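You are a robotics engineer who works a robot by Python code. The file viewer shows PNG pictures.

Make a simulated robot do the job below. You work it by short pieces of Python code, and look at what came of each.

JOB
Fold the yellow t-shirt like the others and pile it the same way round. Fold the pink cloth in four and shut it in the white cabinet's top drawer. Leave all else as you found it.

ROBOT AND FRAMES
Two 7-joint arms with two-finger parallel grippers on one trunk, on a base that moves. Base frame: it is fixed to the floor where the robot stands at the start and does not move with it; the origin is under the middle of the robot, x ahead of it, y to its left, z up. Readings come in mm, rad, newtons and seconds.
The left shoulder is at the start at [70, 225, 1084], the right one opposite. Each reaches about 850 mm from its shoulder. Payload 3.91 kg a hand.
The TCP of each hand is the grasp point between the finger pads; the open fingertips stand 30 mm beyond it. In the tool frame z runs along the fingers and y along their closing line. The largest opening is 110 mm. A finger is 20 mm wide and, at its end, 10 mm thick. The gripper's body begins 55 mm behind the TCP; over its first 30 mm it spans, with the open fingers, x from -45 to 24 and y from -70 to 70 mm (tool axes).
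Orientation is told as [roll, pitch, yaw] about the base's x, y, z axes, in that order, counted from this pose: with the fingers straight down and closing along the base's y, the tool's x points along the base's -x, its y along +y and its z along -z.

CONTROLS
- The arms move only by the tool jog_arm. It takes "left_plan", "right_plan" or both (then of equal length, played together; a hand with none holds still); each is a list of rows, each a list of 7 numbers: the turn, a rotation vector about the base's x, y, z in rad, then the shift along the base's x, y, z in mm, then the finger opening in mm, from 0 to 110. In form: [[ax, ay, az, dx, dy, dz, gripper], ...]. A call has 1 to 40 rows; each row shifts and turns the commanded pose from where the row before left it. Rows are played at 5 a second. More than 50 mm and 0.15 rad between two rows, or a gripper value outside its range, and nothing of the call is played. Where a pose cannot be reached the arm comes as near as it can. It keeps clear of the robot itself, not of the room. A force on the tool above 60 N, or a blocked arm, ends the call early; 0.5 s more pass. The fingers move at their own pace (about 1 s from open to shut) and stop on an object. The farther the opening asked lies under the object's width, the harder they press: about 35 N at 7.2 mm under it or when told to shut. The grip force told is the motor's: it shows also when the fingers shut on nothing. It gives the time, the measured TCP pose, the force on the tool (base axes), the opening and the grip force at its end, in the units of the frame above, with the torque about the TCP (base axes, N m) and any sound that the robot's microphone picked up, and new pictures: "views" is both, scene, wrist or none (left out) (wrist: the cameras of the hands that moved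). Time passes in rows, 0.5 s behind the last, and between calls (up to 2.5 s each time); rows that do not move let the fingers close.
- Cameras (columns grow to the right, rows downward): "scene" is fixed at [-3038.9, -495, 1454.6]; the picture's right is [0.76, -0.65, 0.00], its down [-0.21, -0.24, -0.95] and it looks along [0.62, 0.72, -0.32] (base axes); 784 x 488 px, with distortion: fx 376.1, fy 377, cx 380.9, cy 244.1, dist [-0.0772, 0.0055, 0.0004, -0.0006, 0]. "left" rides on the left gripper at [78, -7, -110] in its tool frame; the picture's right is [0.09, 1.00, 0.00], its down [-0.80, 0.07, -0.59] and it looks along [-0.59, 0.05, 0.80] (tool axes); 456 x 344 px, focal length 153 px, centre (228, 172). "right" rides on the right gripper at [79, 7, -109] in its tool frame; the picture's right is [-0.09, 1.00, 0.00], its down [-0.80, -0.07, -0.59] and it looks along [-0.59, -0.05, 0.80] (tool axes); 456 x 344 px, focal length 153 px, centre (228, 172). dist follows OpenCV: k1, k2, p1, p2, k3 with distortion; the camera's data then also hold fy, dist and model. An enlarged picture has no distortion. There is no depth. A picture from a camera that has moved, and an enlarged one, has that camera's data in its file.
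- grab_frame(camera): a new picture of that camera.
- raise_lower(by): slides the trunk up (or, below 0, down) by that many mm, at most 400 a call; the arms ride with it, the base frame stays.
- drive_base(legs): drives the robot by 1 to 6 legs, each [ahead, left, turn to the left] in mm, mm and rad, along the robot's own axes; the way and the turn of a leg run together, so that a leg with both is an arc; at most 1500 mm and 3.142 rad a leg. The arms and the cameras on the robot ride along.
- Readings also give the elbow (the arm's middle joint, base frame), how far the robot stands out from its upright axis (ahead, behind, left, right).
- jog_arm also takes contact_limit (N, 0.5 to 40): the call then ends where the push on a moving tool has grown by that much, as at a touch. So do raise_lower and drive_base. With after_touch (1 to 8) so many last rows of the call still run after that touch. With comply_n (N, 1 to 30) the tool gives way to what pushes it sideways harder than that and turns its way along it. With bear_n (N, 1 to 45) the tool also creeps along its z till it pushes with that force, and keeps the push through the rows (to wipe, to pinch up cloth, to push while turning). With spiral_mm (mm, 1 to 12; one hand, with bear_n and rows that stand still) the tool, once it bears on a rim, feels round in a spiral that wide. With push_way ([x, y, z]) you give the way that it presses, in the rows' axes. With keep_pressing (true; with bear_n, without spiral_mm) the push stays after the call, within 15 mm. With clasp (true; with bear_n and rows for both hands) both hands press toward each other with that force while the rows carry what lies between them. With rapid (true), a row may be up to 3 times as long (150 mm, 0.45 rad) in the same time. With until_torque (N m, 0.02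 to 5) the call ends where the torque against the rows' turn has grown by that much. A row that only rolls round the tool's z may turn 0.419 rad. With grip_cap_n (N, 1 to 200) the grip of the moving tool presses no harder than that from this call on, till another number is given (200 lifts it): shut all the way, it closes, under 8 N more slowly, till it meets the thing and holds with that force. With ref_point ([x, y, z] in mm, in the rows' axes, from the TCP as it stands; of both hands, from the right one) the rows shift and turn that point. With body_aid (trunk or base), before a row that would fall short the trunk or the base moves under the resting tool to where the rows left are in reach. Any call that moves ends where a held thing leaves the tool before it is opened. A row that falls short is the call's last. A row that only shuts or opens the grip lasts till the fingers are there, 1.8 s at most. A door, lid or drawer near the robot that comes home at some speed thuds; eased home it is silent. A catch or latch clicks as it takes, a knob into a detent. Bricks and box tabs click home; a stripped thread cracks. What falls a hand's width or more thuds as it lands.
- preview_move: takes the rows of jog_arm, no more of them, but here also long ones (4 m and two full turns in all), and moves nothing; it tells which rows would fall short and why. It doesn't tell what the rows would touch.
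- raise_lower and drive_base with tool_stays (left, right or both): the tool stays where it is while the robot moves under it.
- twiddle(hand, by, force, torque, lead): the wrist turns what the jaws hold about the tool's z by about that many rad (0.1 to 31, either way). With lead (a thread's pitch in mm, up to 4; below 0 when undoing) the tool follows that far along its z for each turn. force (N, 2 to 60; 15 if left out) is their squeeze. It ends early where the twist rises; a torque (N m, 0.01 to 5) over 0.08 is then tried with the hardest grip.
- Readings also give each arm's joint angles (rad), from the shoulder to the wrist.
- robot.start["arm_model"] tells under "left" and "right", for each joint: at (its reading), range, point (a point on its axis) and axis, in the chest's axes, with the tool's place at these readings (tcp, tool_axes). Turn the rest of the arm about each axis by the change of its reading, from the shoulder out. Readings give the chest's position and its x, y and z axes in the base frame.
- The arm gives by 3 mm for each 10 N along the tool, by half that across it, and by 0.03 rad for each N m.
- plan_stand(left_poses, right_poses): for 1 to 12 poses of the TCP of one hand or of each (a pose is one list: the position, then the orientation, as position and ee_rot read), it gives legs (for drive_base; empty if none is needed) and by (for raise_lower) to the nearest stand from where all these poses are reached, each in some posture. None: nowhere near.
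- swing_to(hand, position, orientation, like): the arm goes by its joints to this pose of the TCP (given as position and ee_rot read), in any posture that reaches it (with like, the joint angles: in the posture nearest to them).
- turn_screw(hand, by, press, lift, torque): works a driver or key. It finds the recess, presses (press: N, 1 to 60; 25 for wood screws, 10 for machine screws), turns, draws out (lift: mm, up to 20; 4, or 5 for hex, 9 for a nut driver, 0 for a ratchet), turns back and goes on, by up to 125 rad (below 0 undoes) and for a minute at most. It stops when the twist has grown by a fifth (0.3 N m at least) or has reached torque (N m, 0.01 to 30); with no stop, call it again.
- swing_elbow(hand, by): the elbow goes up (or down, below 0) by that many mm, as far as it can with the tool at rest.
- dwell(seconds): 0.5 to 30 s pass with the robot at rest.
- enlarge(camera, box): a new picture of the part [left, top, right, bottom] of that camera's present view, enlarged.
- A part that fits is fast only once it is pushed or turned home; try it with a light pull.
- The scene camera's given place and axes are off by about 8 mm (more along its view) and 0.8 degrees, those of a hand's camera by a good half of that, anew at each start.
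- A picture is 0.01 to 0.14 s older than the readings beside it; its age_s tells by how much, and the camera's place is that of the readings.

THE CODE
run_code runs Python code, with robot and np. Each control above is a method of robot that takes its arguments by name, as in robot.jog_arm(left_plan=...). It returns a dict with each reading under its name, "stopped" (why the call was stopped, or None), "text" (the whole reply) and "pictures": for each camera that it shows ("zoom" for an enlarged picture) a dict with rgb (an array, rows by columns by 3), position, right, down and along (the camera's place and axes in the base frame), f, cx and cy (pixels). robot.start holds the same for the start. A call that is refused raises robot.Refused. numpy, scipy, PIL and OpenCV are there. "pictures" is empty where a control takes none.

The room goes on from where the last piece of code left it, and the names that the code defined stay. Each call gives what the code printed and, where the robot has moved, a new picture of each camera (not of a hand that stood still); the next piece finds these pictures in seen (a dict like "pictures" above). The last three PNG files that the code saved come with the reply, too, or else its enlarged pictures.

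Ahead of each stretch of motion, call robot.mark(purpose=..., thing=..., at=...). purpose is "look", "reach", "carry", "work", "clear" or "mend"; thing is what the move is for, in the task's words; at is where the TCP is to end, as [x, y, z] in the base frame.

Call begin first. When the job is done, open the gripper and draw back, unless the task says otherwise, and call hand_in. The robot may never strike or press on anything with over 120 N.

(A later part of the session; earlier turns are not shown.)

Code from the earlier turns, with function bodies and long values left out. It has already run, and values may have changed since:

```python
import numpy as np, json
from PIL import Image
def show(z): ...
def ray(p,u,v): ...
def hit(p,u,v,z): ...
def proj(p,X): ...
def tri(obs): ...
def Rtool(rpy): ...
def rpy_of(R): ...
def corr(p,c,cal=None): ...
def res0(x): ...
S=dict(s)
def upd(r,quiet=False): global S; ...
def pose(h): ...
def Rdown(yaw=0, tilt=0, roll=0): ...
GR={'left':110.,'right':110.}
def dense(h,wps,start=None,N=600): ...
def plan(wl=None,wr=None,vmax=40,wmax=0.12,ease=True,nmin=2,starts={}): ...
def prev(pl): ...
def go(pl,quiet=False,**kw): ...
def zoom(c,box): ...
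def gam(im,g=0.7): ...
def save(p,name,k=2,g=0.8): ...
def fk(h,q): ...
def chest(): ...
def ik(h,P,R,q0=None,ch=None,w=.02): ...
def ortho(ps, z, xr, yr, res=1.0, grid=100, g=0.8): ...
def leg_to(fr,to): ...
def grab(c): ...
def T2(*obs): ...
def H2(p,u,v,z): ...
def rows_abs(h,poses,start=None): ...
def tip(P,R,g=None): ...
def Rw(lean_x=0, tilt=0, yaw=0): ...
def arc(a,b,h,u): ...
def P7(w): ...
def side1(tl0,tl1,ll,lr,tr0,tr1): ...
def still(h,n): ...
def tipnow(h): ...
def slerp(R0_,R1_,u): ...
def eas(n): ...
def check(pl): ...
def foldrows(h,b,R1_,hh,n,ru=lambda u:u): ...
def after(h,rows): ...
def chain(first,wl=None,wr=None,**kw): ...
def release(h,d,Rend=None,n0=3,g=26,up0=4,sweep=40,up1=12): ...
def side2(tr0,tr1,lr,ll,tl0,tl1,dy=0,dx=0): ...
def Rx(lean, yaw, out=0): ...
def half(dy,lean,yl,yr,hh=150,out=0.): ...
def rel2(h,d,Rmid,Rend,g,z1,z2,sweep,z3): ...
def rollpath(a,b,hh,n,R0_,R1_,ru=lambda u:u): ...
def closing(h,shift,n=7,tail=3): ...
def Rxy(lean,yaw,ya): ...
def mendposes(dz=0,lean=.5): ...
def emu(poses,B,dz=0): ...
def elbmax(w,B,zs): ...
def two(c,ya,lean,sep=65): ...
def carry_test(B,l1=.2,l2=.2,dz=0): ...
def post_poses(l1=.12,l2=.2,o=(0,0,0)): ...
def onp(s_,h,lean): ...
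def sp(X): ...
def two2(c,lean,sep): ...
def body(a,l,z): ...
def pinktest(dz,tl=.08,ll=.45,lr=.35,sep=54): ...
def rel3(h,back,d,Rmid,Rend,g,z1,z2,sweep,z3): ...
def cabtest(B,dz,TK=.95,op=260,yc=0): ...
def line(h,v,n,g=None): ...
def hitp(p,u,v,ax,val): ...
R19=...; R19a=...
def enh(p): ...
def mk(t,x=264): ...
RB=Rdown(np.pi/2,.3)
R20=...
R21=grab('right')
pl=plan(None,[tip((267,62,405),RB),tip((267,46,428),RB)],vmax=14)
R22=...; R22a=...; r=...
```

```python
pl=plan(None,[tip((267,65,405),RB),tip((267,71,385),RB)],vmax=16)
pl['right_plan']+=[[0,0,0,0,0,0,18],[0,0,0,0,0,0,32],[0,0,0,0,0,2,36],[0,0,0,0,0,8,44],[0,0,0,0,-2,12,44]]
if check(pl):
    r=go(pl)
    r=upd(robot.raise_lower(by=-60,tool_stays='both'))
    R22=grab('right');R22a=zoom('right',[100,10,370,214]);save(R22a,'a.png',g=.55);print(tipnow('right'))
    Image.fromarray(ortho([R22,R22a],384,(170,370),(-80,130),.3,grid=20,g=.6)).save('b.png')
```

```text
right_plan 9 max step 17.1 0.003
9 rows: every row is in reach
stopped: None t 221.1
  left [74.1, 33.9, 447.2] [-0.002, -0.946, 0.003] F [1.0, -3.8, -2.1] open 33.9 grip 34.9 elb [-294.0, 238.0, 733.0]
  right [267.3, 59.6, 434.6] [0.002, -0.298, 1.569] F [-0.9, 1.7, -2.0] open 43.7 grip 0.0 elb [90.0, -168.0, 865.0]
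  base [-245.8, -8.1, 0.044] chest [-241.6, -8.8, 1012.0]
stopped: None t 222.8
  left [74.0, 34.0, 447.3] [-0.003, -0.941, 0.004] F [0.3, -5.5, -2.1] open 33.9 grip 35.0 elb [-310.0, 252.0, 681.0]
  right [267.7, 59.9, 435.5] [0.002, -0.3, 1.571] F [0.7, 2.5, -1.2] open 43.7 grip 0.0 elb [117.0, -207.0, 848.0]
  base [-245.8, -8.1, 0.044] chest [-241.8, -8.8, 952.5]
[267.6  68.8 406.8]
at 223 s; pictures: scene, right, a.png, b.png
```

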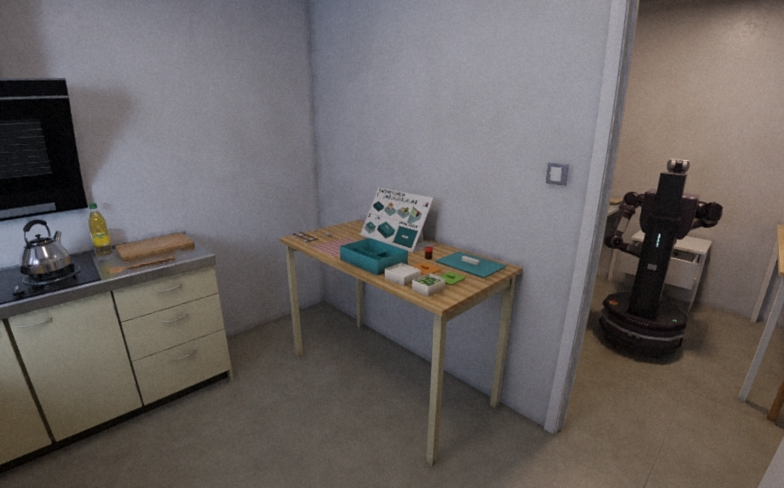

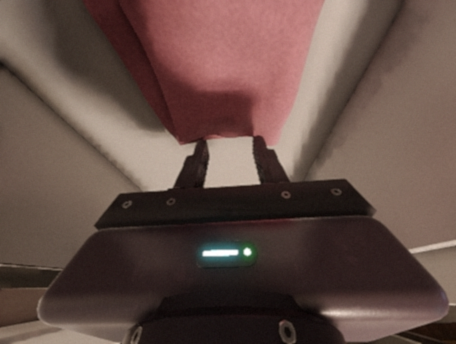

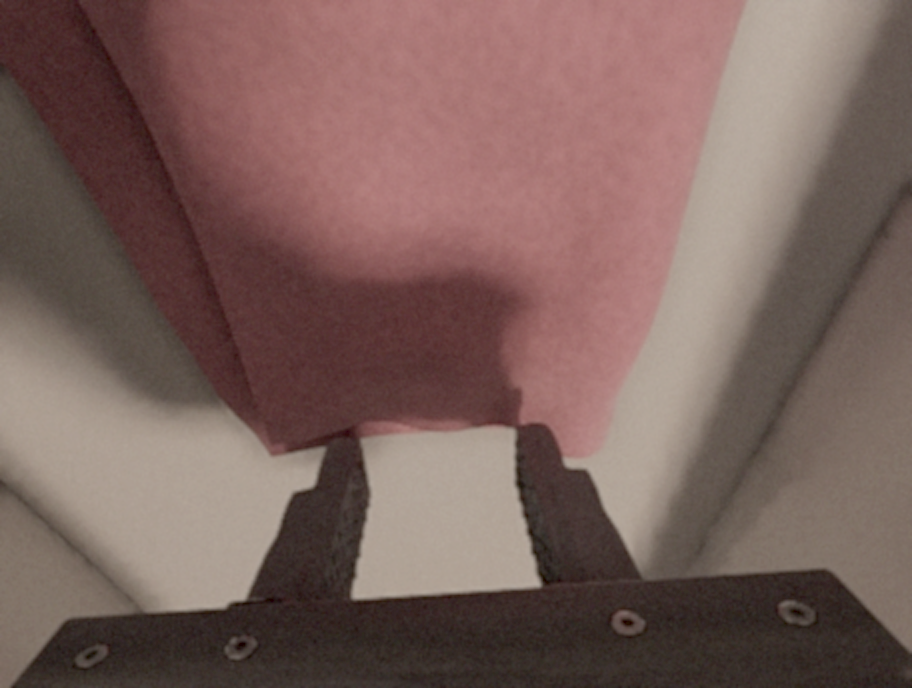

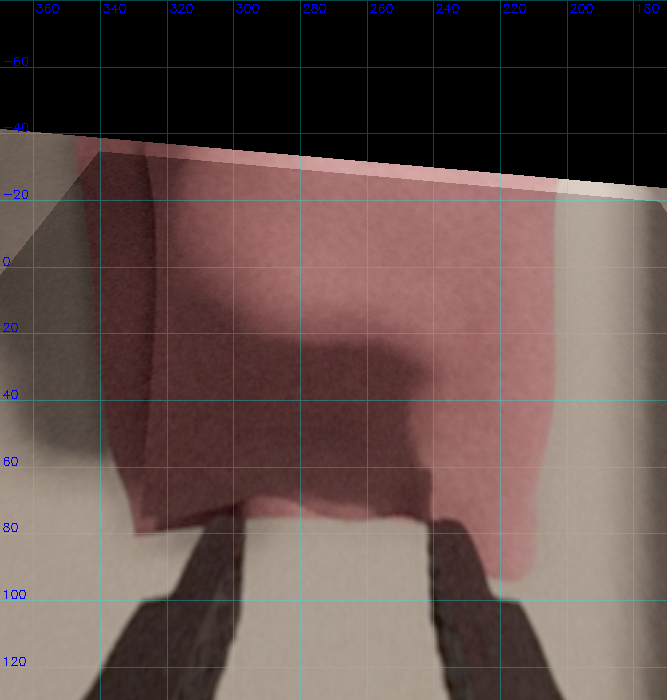

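```python
RB=Rdown(np.pi/2,.02)
pl=plan(None,[tip((270,66,394),RB,44)],vmax=15,wmax=.09)
mend=[tip((270,66,375),RB),tip((270,42,432),RB),tip((270,0,462),RB),tip((270,-35,450),RB),tip((270,-5,445),RB),tip((270,24,418),RB),tip((270,42,386),RB),tip((262,0,600),Rdown(1.0,.1))]
ex=dict(right_plan=pl['right_plan']+rows_abs('right',mend,start=after('right',pl['right_plan'])))
if check(ex):
    r=go(pl)
    r=go(dict(right_plan=still('right',9)),bear_n=8);print(tipnow('right'))
    save(zoom('right',[110,30,360,220]),'b.png',g=.55)
    if S['right_contact_force'][2]>4:
        r=go(dict(right_plan=closing('right',(0,0,0),9)),bear_n=8)
    save(zoom('right',[110,30,360,220]),'a.png',g=.55);print(tipnow('right'))
```

```text
right_plan 12 max step 218.5 0.576
12 rows: every row is in reach
stopped: None t 224.1
  left [74.0, 34.0, 447.3] [-0.002, -0.942, 0.003] F [-0.2, -4.4, -2.1] open 33.9 grip 35.0 elb [-310.0, 252.0, 681.0]
  right [269.2, 65.6, 423.9] [-0.005, -0.024, 1.571] F [-0.7, 1.9, -1.7] open 43.7 grip 0.0 elb [88.0, -114.0, 838.0]
  base [-245.8, -8.1, 0.044] chest [-241.9, -8.5, 952.5]
stopped: None t 225.3
  left [74.0, 34.0, 447.3] [-0.002, -0.942, 0.003] F [-0.4, -5.8, -2.1] open 33.9 grip 35.0 elb [-309.9, 252.0, 682.0]
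  right [269.7, 65.7, 414.3] [-0.005, -0.024, 1.571] F [-0.2, 0.5, -0.5] open 43.7 grip 0.0 elb [82.0, -105.0, 834.0]
  base [-245.8, -8.1, 0.044] chest [-242.0, -8.4, 953.0]
[269.8  66.4 384.3]
[269.8  66.4 384.3]
at 225 s; pictures: scene, right, b.png, a.png
```

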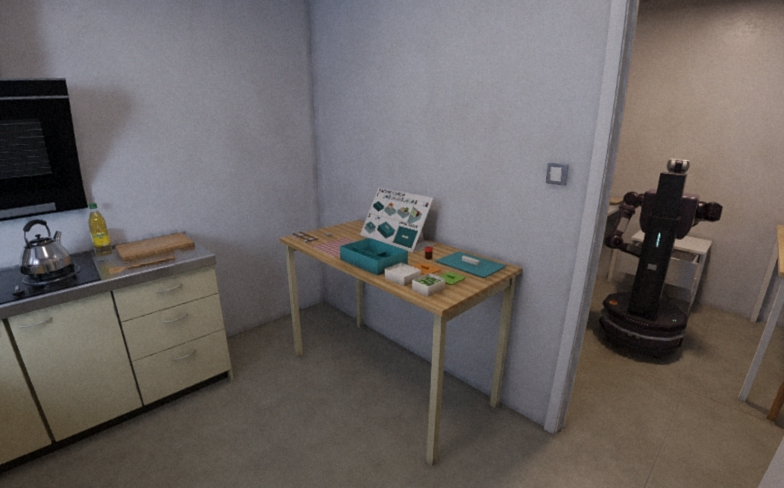

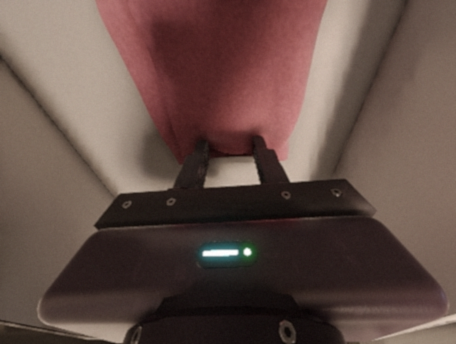

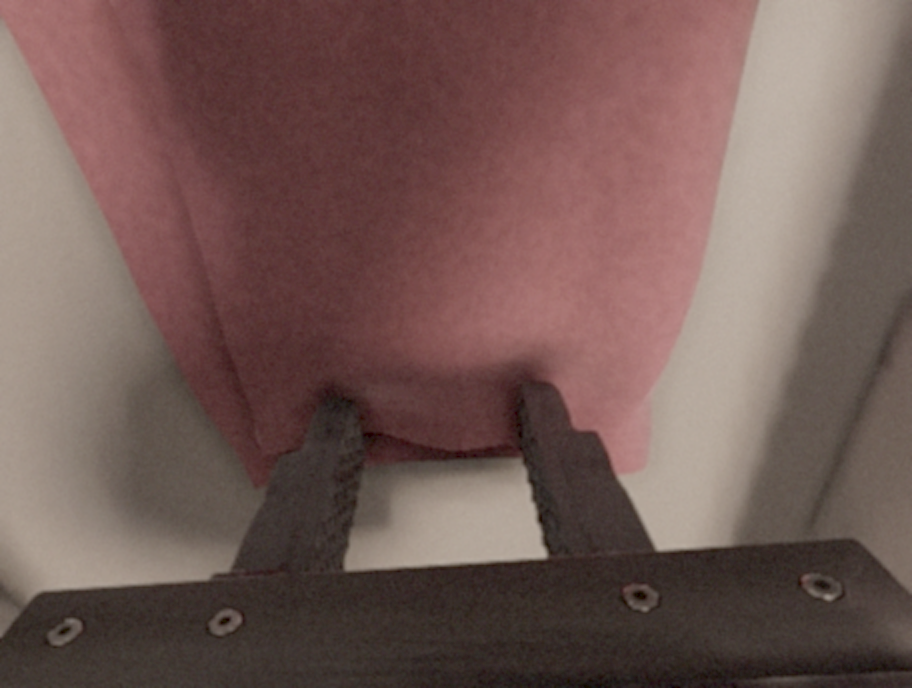

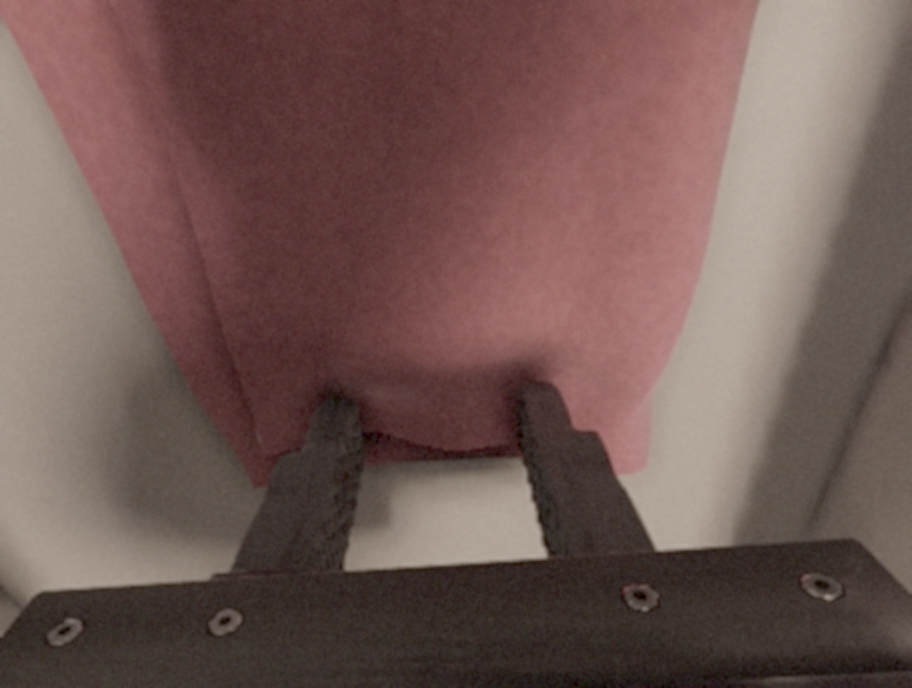

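```python
print(r['text'][:1500]);print({k:v for k,v in r.items() if k not in S or k=='stopped'}.keys())
for t in (.02,.08,.12,.16):
    print(t);prev(dict(right_plan=rows_abs('right',[tip((270,67,383),Rdown(np.pi/2,t)),tip((270,67,376),Rdown(np.pi/2,t)),tip((270,67,370),Rdown(np.pi/2,t))])))
```

```text
t: 225.3
left_position: [74.0, 34.0, 447.3]
left_ee_rot: [-0.002, -0.942, 0.003]
left_contact_force: [-0.4, -5.8, -2.1]
left_mean force: [0.15, -6.02, -2.1]
left_torque: [0.29, -0.09, -0.07]
left_opening: 33.9
left_finger_force: 35.0
left_joint angles: [-0.468, 0.18, -0.906, 1.723, 0.864, -0.248, 0.045]
left_elbow: [-309.9, 252.0, 682.0]
right_position: [269.7, 65.7, 414.3]
right_ee_rot: [-0.005, -0.024, 1.571]
right_contact_force: [-0.2, 0.5, -0.5]
right_mean force: [-0.16, 1.13, -1.3]
right_torque: [-0.09, 0.07, 0.17]
right_opening: 43.7
right_finger_force: 0.0
right_joint angles: [1.18, -0.34, -2.335, 0.489, -0.894, 0.323, 1.138]
right_elbow: [82.0, -105.0, 834.0]
right hand out of reach, approached as far as the arm can: row 3 (row 3: the arm would meet the robot's body; short by 0.0 mm and 0.0 rad)
right joints allow a turn about the tool's z of: [0.0, -0.524]
trunk travel left (down, up): [-447.0, 493.0]
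robot x, y, heading: [-245.8, -8.1, 0.044]
stands out: [570.0, 260.0, 330.0, 300.0]
chest position: [-242.0, -8.4, 953.0]
chest axes: [[0.9989, 0.0465, -0.0027], [-0.0465, 0.9989, -0.0003], [0.0027, 0.0004, 1.0]]
dict_keys(['stopped'])
0.02
3 rows: right hand would fall short: row 2, 3 (row 2: the arm would meet the robot's body; short by 7.0 mm and 0.0 rad; another posture of the arm reaches the last pose; with body_aid the robot looks for a place from which the rows are in reach)
0.08
3 rows: every row is in reach
0.12
3 rows: every row is in reach
0.16
3 rows: every row is in reach
at 225 s; pictures: scene
```

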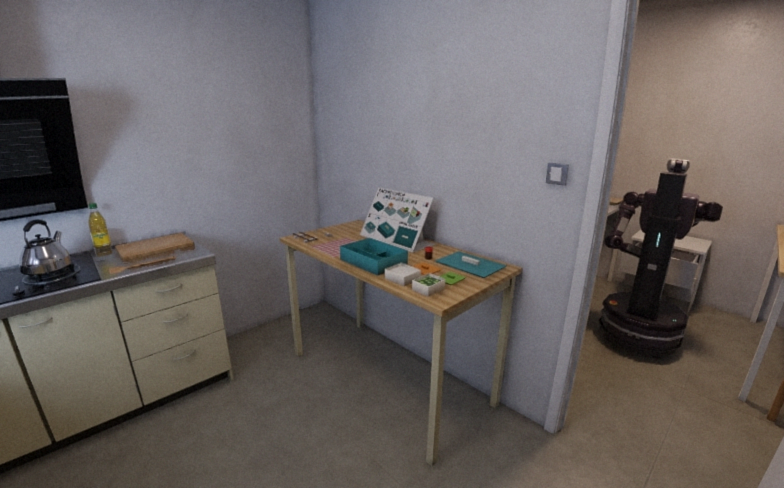

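```python
RB=Rdown(np.pi/2,.09)
pl=plan(None,[tip((270,67,382),RB,44)],vmax=15,wmax=.05)
r=go(pl)
r=go(dict(right_plan=still('right',7)),bear_n=8);print(tipnow('right'))
if S['right_contact_force'][2]>4:
    r=go(dict(right_plan=closing('right',(0,0,0),9)),bear_n=8)
save(zoom('right',[110,30,360,220]),'a.png',g=.55);print(tipnow('right'))
```

```text
stopped: None t 226.0
  left [74.0, 34.0, 447.2] [-0.003, -0.944, 0.003] F [-0.1, -5.5, -2.1] open 33.9 grip 34.9 elb [-309.9, 252.0, 682.0]
  right [270.1, 64.1, 412.4] [0.0, -0.087, 1.571] F [-0.6, -0.4, 0.8] open 43.7 grip 0.1 elb [93.0, -126.0, 837.0]
  base [-245.8, -8.1, 0.044] chest [-242.0, -8.6, 953.0]
stopped: None t 227.6
  left [73.9, 34.0, 447.2] [-0.004, -0.946, 0.005] F [0.2, -5.3, -2.1] open 33.9 grip 34.6 elb [-309.9, 252.0, 682.0]
  right [270.7, 65.1, 408.6] [-0.002, -0.085, 1.571] F [-2.1, -1.4, 8.1] open 43.3 grip 0.1 elb [88.0, -120.0, 832.0]
  base [-245.8, -8.1, 0.044] chest [-243.0, -8.7, 953.0]
[270.8  67.6 378.7]
stopped: None t 232.2
  left [73.9, 34.0, 447.2] [-0.004, -0.944, 0.005] F [0.1, -5.4, -2.1] open 33.9 grip 34.8 elb [-309.9, 252.0, 682.0]
  right [271.9, 65.4, 408.1] [-0.005, -0.084, 1.571] F [0.3, 0.6, 7.7] open 9.0 grip 28.3 elb [87.0, -119.0, 831.0]
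  base [-245.8, -8.1, 0.044] chest [-242.6, -8.6, 953.0]
[272.   67.9 378.2]
at 232 s; pictures: scene, right, a.png
```

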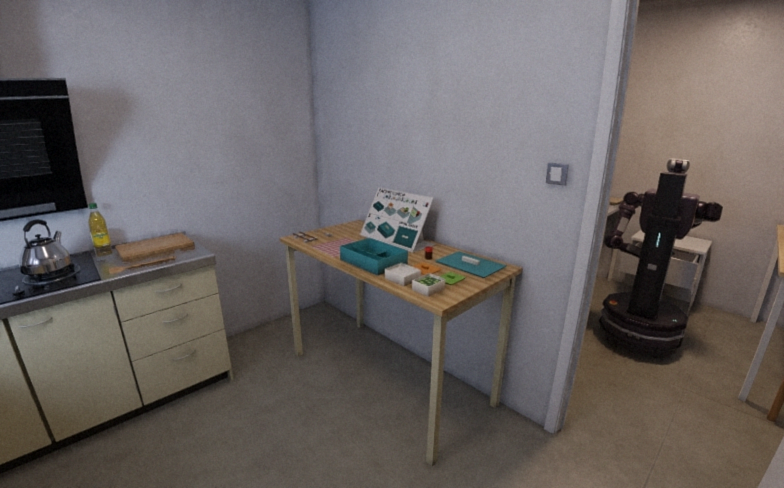

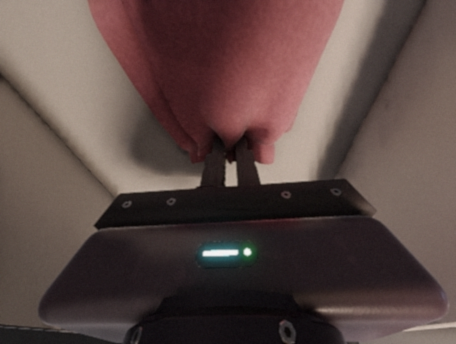

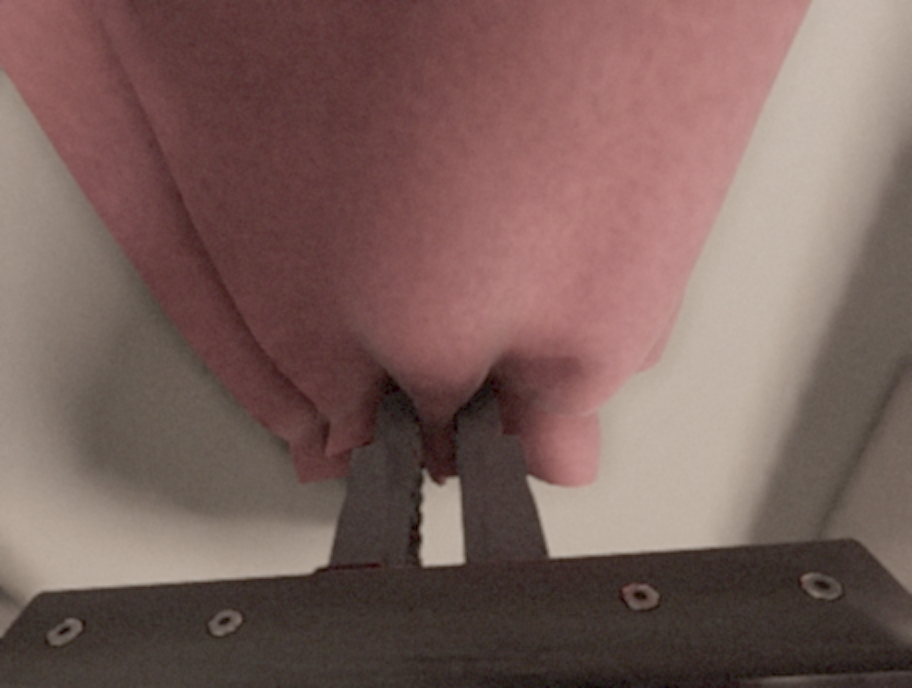

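```python
pl=plan(None,[tip((272,58,408),RB),tip((271,28,444),RB),tip((270,-4,459),RB),tip((270,-28,450),RB)],vmax=18)
if check(pl):
    r=go(pl)
    R23=grab('right');R23a=zoom('right',[100,20,360,215]);save(R23a,'a.png',g=.55);print(tipnow('right'))
    Image.fromarray(ortho([R23,R23a],382,(170,370),(-110,130),.35,grid=20,g=.6)).save('b.png')
```

```text
right_plan 9 max step 19.9 0.004
9 rows: every row is in reach
stopped: None t 234.4
  left [73.9, 34.0, 447.2] [-0.005, -0.944, 0.005] F [0.1, -5.8, -2.1] open 33.9 grip 35.1 elb [-311.0, 253.0, 681.0]
  right [268.3, -32.1, 476.7] [0.005, -0.092, 1.571] F [0.0, 1.3, -2.2] open 8.6 grip 27.5 elb [130.0, -256.0, 894.0]
  base [-245.8, -8.1, 0.044] chest [-241.7, -9.1, 952.0]
[268.1 -29.3 446.8]
at 234 s; pictures: scene, right, a.png, b.png
```

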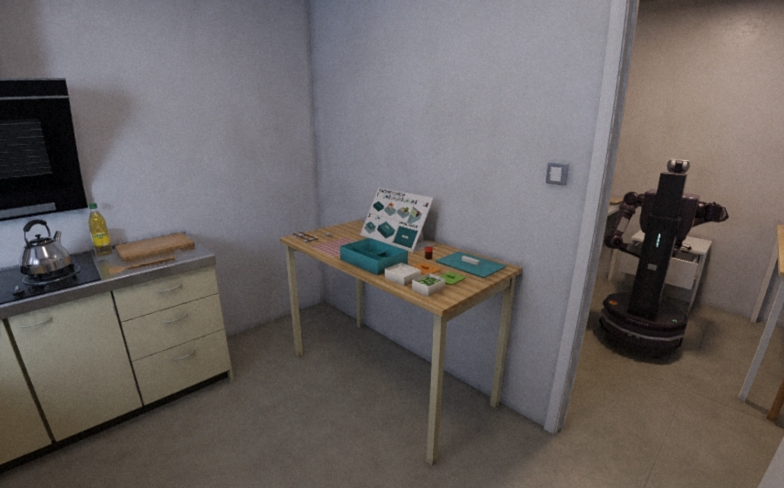

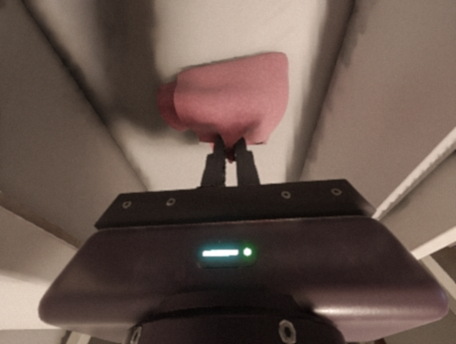

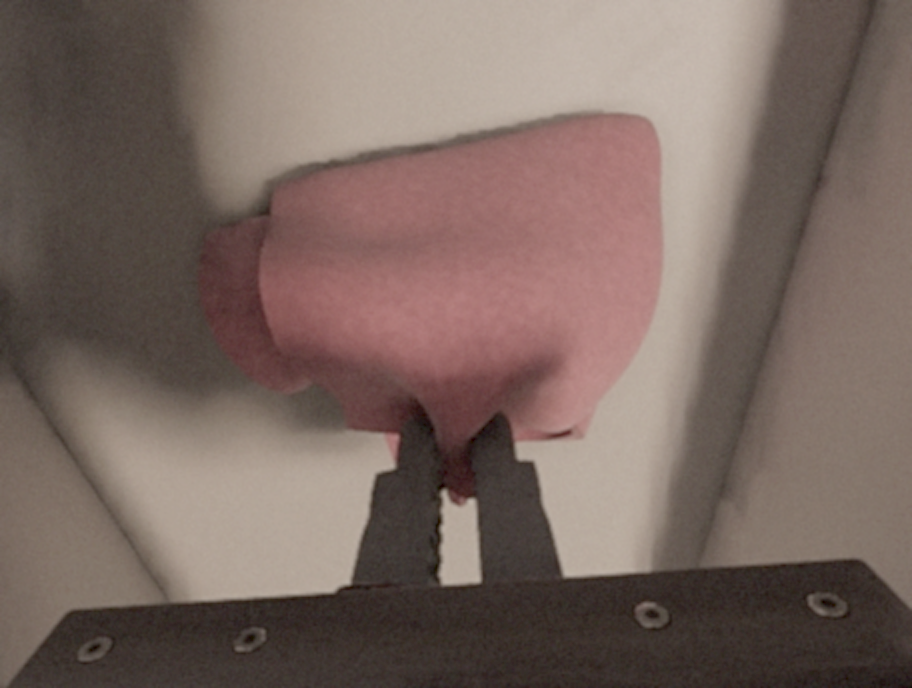

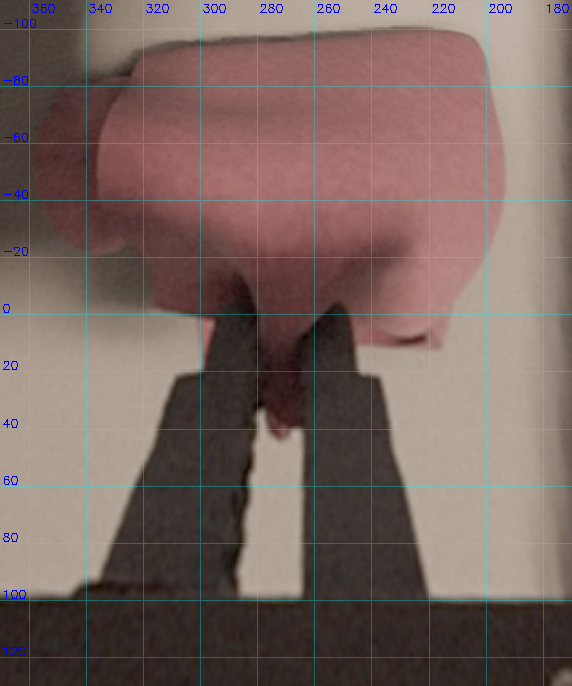

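```python
import inspect
print(pose('right'), tipnow('right'), GR)
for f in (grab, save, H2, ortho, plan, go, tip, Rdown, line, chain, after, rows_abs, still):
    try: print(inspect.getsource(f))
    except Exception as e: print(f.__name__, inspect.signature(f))
R24=grab('right'); save(R24,'R24')
L24=grab('left'); save(L24,'L24')
```

```text
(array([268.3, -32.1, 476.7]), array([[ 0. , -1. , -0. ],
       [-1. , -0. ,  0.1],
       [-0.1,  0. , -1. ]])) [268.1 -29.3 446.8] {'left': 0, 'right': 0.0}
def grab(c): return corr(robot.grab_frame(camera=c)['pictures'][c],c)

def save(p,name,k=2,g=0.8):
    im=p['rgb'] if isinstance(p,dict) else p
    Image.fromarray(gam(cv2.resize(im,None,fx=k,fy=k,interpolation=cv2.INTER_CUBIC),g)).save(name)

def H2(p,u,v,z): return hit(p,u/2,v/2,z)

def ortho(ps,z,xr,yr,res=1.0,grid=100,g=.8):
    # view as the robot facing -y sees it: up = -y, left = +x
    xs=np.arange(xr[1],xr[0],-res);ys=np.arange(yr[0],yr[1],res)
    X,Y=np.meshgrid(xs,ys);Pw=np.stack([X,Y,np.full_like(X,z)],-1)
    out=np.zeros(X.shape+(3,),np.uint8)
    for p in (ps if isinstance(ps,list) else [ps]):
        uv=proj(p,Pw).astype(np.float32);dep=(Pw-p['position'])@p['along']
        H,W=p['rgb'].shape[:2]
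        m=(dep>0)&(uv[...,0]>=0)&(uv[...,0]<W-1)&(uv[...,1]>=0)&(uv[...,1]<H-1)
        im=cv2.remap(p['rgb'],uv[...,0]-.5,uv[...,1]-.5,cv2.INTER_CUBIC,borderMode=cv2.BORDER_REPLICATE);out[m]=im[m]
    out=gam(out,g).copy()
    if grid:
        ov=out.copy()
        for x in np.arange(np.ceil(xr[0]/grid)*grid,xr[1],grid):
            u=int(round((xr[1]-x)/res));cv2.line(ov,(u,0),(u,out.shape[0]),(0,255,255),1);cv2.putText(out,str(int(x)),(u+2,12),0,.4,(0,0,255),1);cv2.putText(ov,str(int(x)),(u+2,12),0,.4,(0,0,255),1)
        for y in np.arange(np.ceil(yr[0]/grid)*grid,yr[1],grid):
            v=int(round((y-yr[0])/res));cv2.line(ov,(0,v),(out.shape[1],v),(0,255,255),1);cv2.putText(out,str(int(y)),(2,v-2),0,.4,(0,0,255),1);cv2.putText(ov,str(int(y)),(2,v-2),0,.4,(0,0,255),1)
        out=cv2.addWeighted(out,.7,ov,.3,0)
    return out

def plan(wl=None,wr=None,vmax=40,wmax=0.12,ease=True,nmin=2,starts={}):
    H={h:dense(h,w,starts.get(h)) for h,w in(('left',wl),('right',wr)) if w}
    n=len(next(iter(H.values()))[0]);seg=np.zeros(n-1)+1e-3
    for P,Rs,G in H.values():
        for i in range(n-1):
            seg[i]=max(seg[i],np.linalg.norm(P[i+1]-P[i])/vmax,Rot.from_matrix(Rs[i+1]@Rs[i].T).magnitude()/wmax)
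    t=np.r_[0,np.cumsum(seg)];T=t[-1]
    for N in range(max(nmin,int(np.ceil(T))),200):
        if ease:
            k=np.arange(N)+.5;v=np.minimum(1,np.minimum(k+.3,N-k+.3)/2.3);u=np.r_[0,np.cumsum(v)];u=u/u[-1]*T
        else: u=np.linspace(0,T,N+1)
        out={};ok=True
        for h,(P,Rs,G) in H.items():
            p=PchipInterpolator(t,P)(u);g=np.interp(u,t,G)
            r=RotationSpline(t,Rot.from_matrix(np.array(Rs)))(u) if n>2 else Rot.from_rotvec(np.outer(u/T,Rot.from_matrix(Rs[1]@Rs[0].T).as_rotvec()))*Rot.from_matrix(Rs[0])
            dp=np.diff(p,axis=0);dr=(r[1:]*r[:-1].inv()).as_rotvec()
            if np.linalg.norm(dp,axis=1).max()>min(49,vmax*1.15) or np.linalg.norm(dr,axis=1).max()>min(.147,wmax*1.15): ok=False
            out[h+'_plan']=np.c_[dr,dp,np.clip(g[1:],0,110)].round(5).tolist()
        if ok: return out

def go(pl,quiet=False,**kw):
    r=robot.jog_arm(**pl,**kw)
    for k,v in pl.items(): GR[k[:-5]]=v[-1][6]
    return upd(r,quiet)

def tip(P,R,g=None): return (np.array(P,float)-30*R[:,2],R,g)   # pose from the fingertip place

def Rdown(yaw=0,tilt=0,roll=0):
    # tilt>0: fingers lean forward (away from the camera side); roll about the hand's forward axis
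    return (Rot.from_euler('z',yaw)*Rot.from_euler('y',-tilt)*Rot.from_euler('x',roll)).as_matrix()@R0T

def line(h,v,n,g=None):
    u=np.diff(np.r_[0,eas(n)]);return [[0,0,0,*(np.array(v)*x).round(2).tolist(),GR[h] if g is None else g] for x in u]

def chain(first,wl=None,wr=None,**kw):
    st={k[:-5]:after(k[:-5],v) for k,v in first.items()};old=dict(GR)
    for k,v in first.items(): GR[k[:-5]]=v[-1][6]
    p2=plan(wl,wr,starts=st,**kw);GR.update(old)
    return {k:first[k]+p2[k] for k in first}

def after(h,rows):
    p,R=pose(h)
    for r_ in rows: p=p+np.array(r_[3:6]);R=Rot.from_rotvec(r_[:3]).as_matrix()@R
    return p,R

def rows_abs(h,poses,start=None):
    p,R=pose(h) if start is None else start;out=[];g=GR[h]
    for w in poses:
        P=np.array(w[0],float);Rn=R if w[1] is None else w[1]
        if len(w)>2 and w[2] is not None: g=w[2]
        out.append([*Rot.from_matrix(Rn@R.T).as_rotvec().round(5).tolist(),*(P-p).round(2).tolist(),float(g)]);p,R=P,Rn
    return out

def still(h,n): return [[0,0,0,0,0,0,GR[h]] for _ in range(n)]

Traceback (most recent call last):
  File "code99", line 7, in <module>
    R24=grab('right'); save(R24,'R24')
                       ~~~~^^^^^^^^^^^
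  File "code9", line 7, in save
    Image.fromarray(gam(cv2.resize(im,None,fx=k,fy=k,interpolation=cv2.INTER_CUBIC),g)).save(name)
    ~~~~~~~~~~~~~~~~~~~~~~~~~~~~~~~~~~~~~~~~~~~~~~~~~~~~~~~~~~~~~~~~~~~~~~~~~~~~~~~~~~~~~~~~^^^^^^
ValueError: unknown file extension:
at 234 s; pictures: none, as the robot has not moved
```

```python
R24=grab('right'); save(R24,'R24.png',k=3)
L24=grab('left'); save(L24,'L24.png')
Image.fromarray(ortho(R24,382,(120,460),(-180,240),res=.5,grid=50)).save('R24o.png')
print(R24['position'],L24['position'])
```

```text
[ 265.6 -117.1  583. ] [-61.7  26.4 438.4]
at 234 s; pictures: R24.png, L24.png, R24o.png
```

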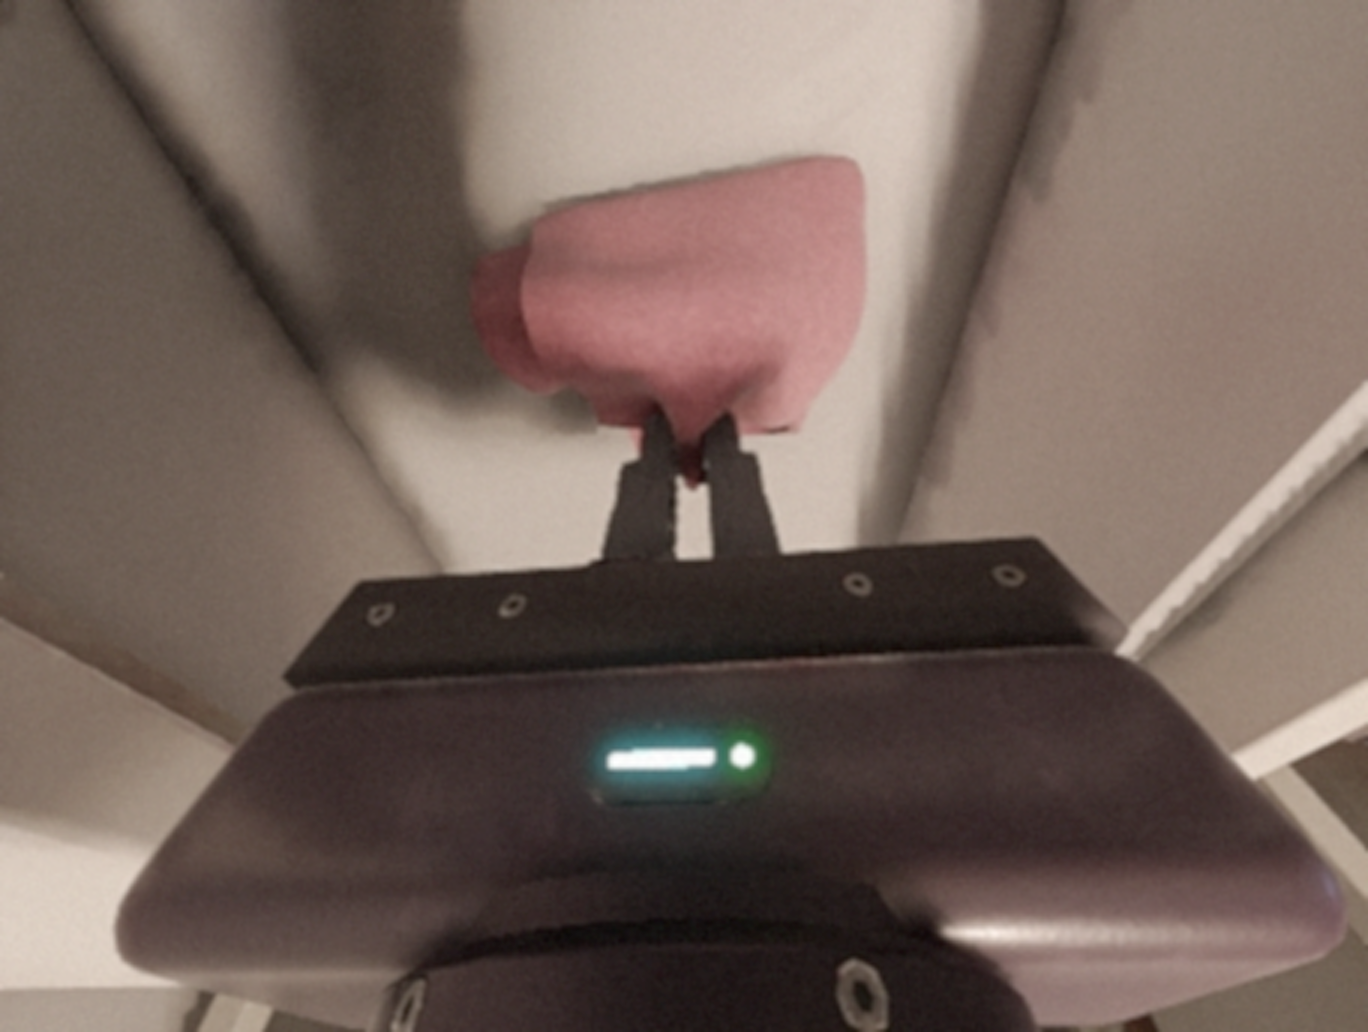

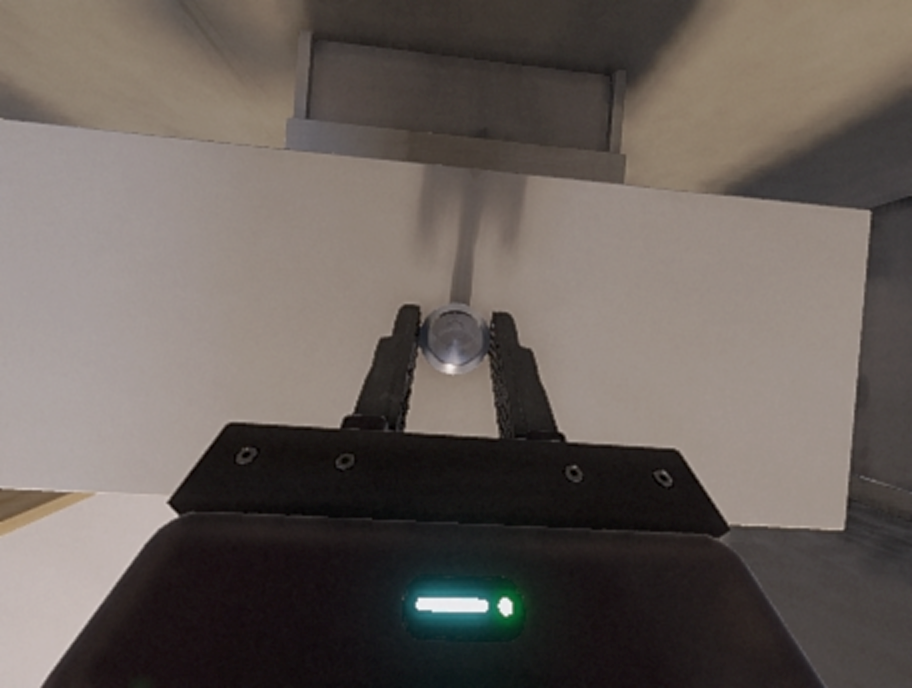

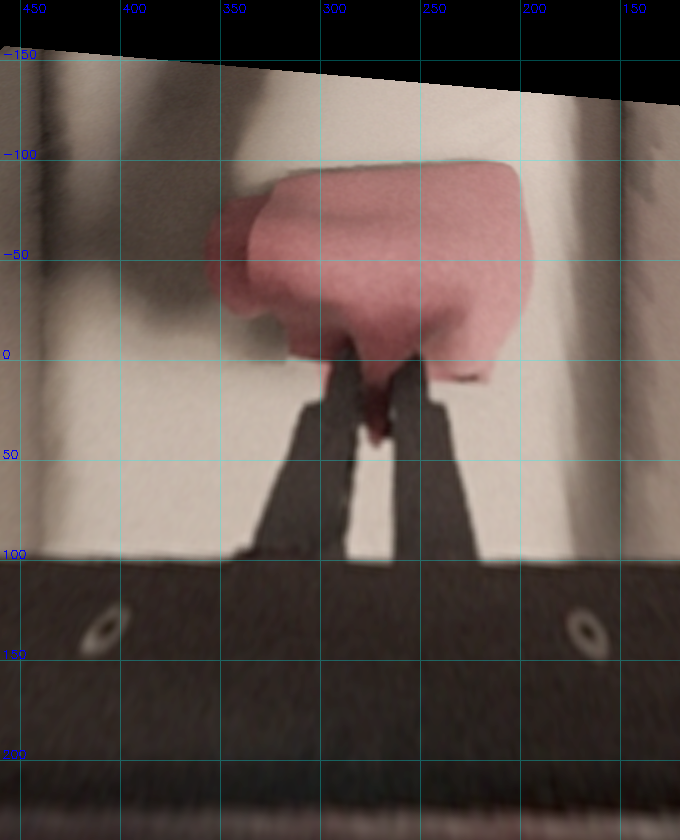

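```python
Z24=zoom('right',[145,35,305,175]); 
print(Z24['rgb'].shape)
save(Z24,'Z24.png',k=2,g=.7)
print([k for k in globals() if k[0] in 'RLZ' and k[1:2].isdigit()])
```

```text
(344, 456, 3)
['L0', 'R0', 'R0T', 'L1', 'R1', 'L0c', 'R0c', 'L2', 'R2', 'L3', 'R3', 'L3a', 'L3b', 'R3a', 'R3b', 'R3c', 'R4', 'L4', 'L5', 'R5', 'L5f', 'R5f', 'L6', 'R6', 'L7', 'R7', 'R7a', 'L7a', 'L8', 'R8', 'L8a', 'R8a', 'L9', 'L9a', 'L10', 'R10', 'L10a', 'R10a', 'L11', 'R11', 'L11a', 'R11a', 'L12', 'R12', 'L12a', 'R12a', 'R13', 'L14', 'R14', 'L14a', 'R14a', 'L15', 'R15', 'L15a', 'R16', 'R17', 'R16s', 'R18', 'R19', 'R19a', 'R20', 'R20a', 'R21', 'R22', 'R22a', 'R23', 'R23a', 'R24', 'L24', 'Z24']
at 234 s; pictures: Z24.png
```

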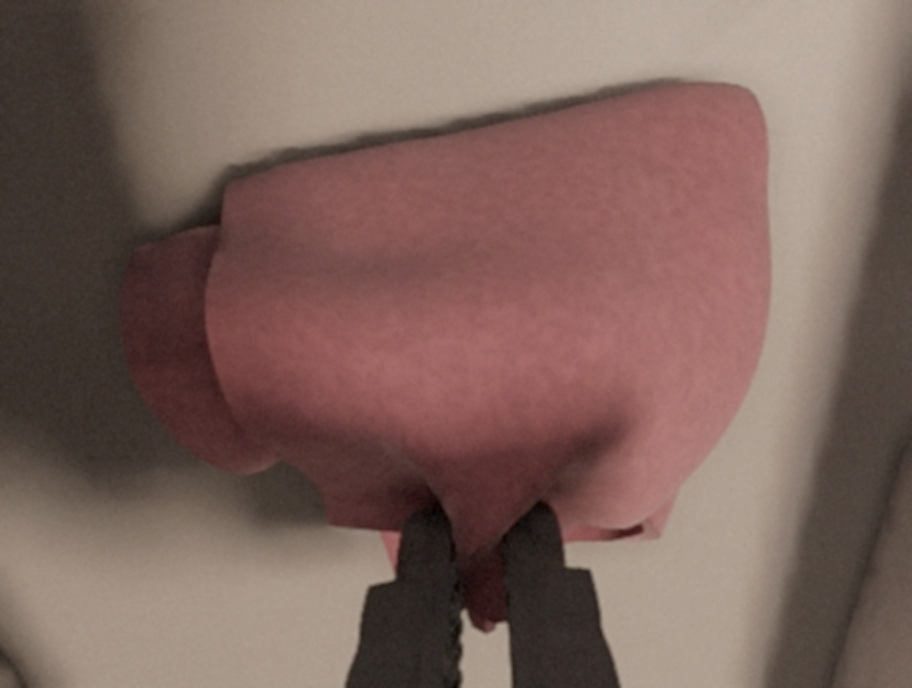

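```python
for uv in [(660,538),(330,524),(560,541),(390,531),(230,185),(690,82),(755,95),(135,248)]:
    print(uv,[H2(Z24,*uv,z).round(0) for z in (377,384,392)])
ims=[ortho(p,382,(150,420),(-150,130),res=.6,grid=50) for p in (R19,R20,R21,R22,R23,R24)]
Image.fromarray(np.vstack([np.hstack(ims[:3]),np.hstack(ims[3:])])).save('cmp.png')
for p in (R19,R20,R21,R22,R23,R24): print(p['position'])
```

```text
(660, 538) [array([214.,  15., 377.]), array([216.,  11., 384.]), array([218.,   6., 392.])]
(330, 524) [array([317.,   0., 377.]), array([316.,  -4., 384.]), array([314.,  -8., 392.])]
(560, 541) [array([246.,  13., 377.]), array([247.,   9., 384.]), array([247.,   4., 392.])]
(390, 531) [array([299.,   4., 377.]), array([298.,   0., 384.]), array([297.,  -4., 392.])]
(230, 185) [array([321., -90., 377.]), array([319., -91., 384.]), array([317., -92., 392.])]
(690, 82) [array([ 217., -100.,  377.]), array([ 218., -100.,  384.]), array([ 220., -101.,  392.])]
(755, 95) [array([202., -96., 377.]), array([204., -97., 384.]), array([207., -98., 392.])]
(135, 248) [array([348., -80., 377.]), array([345., -81., 384.]), array([342., -82., 392.])]
[179.2 -42.  730.2]
[262.7 -47.7 514. ]
[263.  -42.7 495.3]
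[264.5 -44.9 522. ]
[ 265.6 -117.1  583. ]
[ 265.6 -117.1  583. ]
at 234 s; pictures: cmp.png
```

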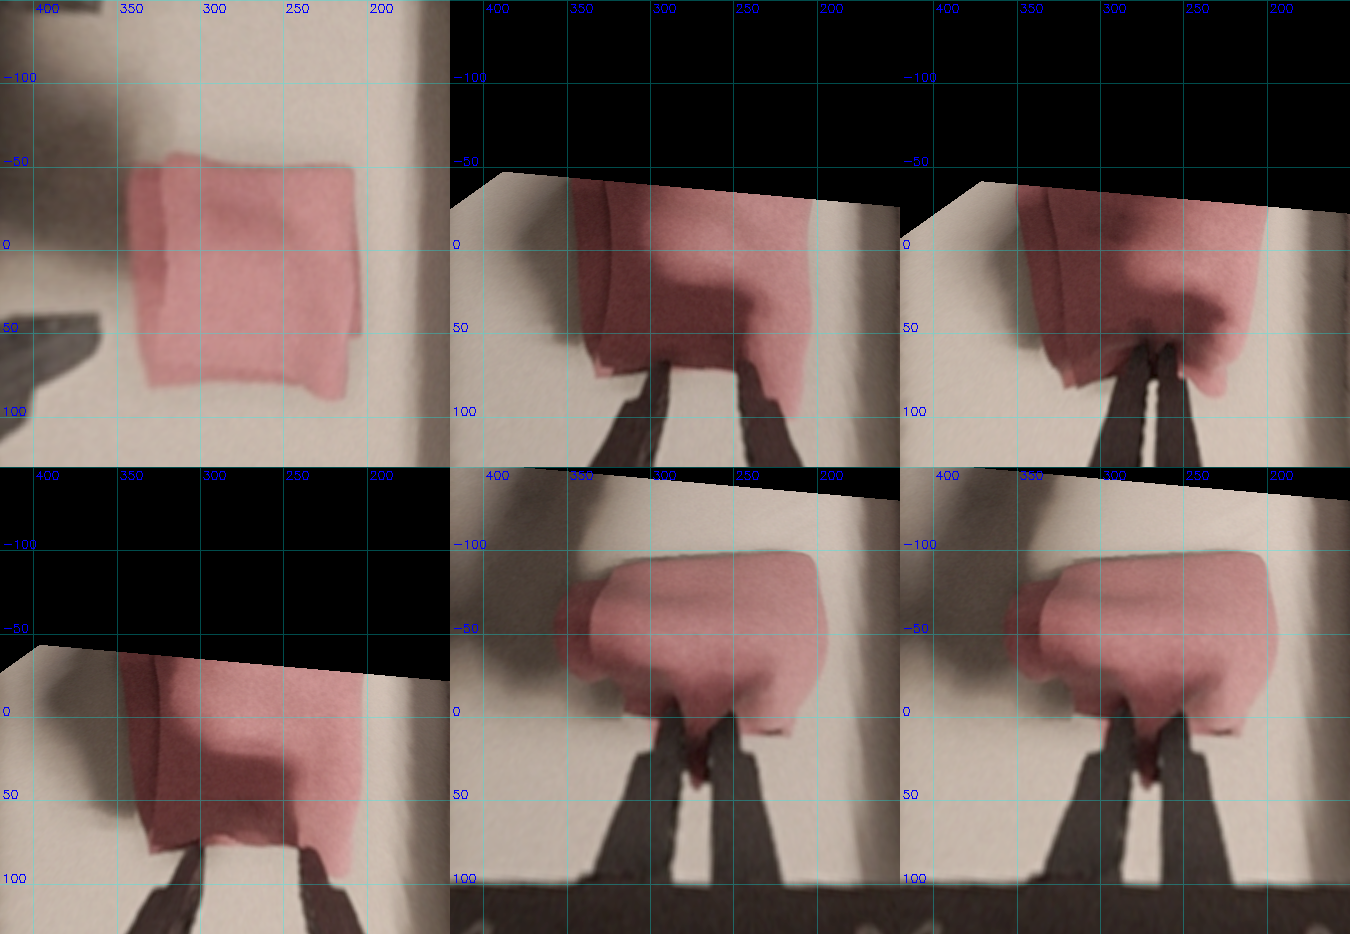

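```python
def avgz(c,box,n=6):
    ps=[zoom(c,box) for _ in range(n)];p=dict(ps[0]);p['rgb']=np.mean([q['rgb'] for q in ps],0).astype(np.uint8);return p
def stretch(im):
    im=im.astype(float);lo,hi=np.percentile(im,1),np.percentile(im,99.5);return (np.clip((im-lo)/(hi-lo),0,1)**.7*255).astype(np.uint8)
Za=avgz('right',[150,95,240,163]);Zb=avgz('right',[215,100,295,160])
save(stretch(Za['rgb']),'Za.png',k=2,g=1);save(stretch(Zb['rgb']),'Zb.png',k=2,g=1)
print(S['text'][:1500] if 'text' in S else S.keys())
```

```text
t: 234.4
left_position: [73.9, 34.0, 447.2]
left_ee_rot: [-0.005, -0.944, 0.005]
left_contact_force: [0.1, -5.8, -2.1]
left_torque: [0.3, -0.17, 0.04]
left_opening: 33.9
left_finger_force: 35.1
left_joint angles: [-0.469, 0.185, -0.906, 1.728, 0.862, -0.248, 0.049]
left_elbow: [-311.0, 253.0, 681.0]
right_position: [268.3, -32.1, 476.7]
right_ee_rot: [0.005, -0.092, 1.571]
right_contact_force: [0.0, 1.3, -2.2]
right_torque: [-0.33, 0.16, 0.19]
right_opening: 8.6
right_finger_force: 27.5
right_joint angles: [1.407, 0.19, -2.086, 1.192, -0.923, 0.084, 1.107]
right_elbow: [130.0, -256.0, 894.0]
right joints allow a turn about the tool's z of: [3.665, -4.363]
trunk travel left (down, up): [-448.0, 492.0]
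robot x, y, heading: [-245.8, -8.1, 0.044]
stands out: [570.0, 260.0, 330.0, 340.0]
chest position: [-241.7, -9.1, 952.0]
chest axes: [[0.9989, 0.0466, -0.003], [-0.0466, 0.9989, 0.0005], [0.003, -0.0003, 1.0]]
at 234 s; pictures: Za.png, Zb.png
```

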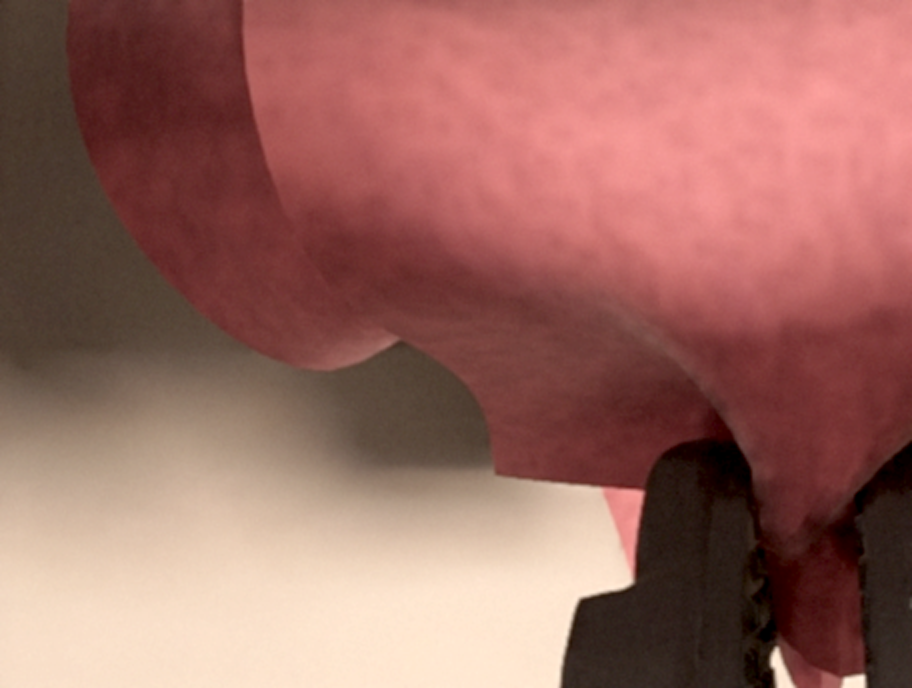

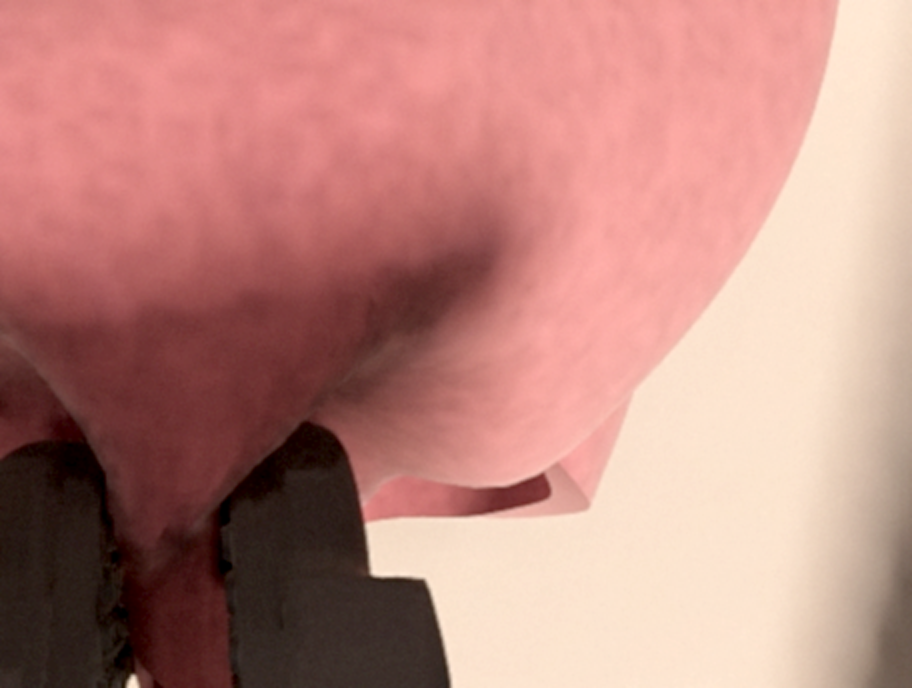

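```python
for tl in (-.35,-.3,-.25,-.2,-.1):
    pl=plan(None,[tip([268,-23,436],Rdown(np.pi/2,tl))],vmax=15,wmax=.08)
    ok=check(pl);print(tl,ok)
    if ok: break
```

```text
right_plan 7 max step 4.4 0.084
7 rows: every row is in reach
-0.35 True
at 234 s; pictures: scene
```

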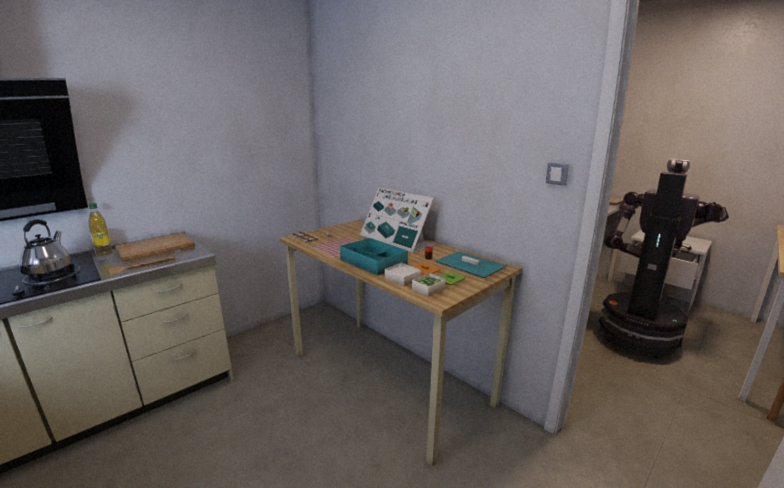

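```python
w=tip([268,-23,436],Rdown(np.pi/2,-.3))
robot.mark(purpose='mend',thing='pink cloth',at=w[0].round().tolist())
pl=plan(None,[w],vmax=15,wmax=.08)
go(pl)
R25=grab('right');Z25=avgz('right',[135,50,315,200],4);save(stretch(Z25['rgb']),'Z25.png',k=2,g=1)
Image.fromarray(ortho(Z25,382,(150,420),(-150,100),res=.4,grid=50)).save('R25o.png')
print(tipnow('right'),R25['position'])
```

```text
stopped: None t 236.3
  left [73.9, 34.0, 447.2] [-0.004, -0.946, 0.005] F [-0.4, -6.9, -2.0] open 33.9 grip 35.2 elb [-311.0, 252.1, 681.0]
  right [267.4, -13.3, 463.5] [0.002, 0.298, 1.574] F [1.2, 0.5, -1.8] open 8.6 grip 27.1 elb [102.0, -120.0, 865.0]
  base [-245.8, -8.1, 0.044] chest [-241.9, -8.6, 952.1]
[267.4 -22.1 434.8] [264.3 -51.4 594.2]
at 236 s; pictures: scene, right, Z25.png, R25o.png
```

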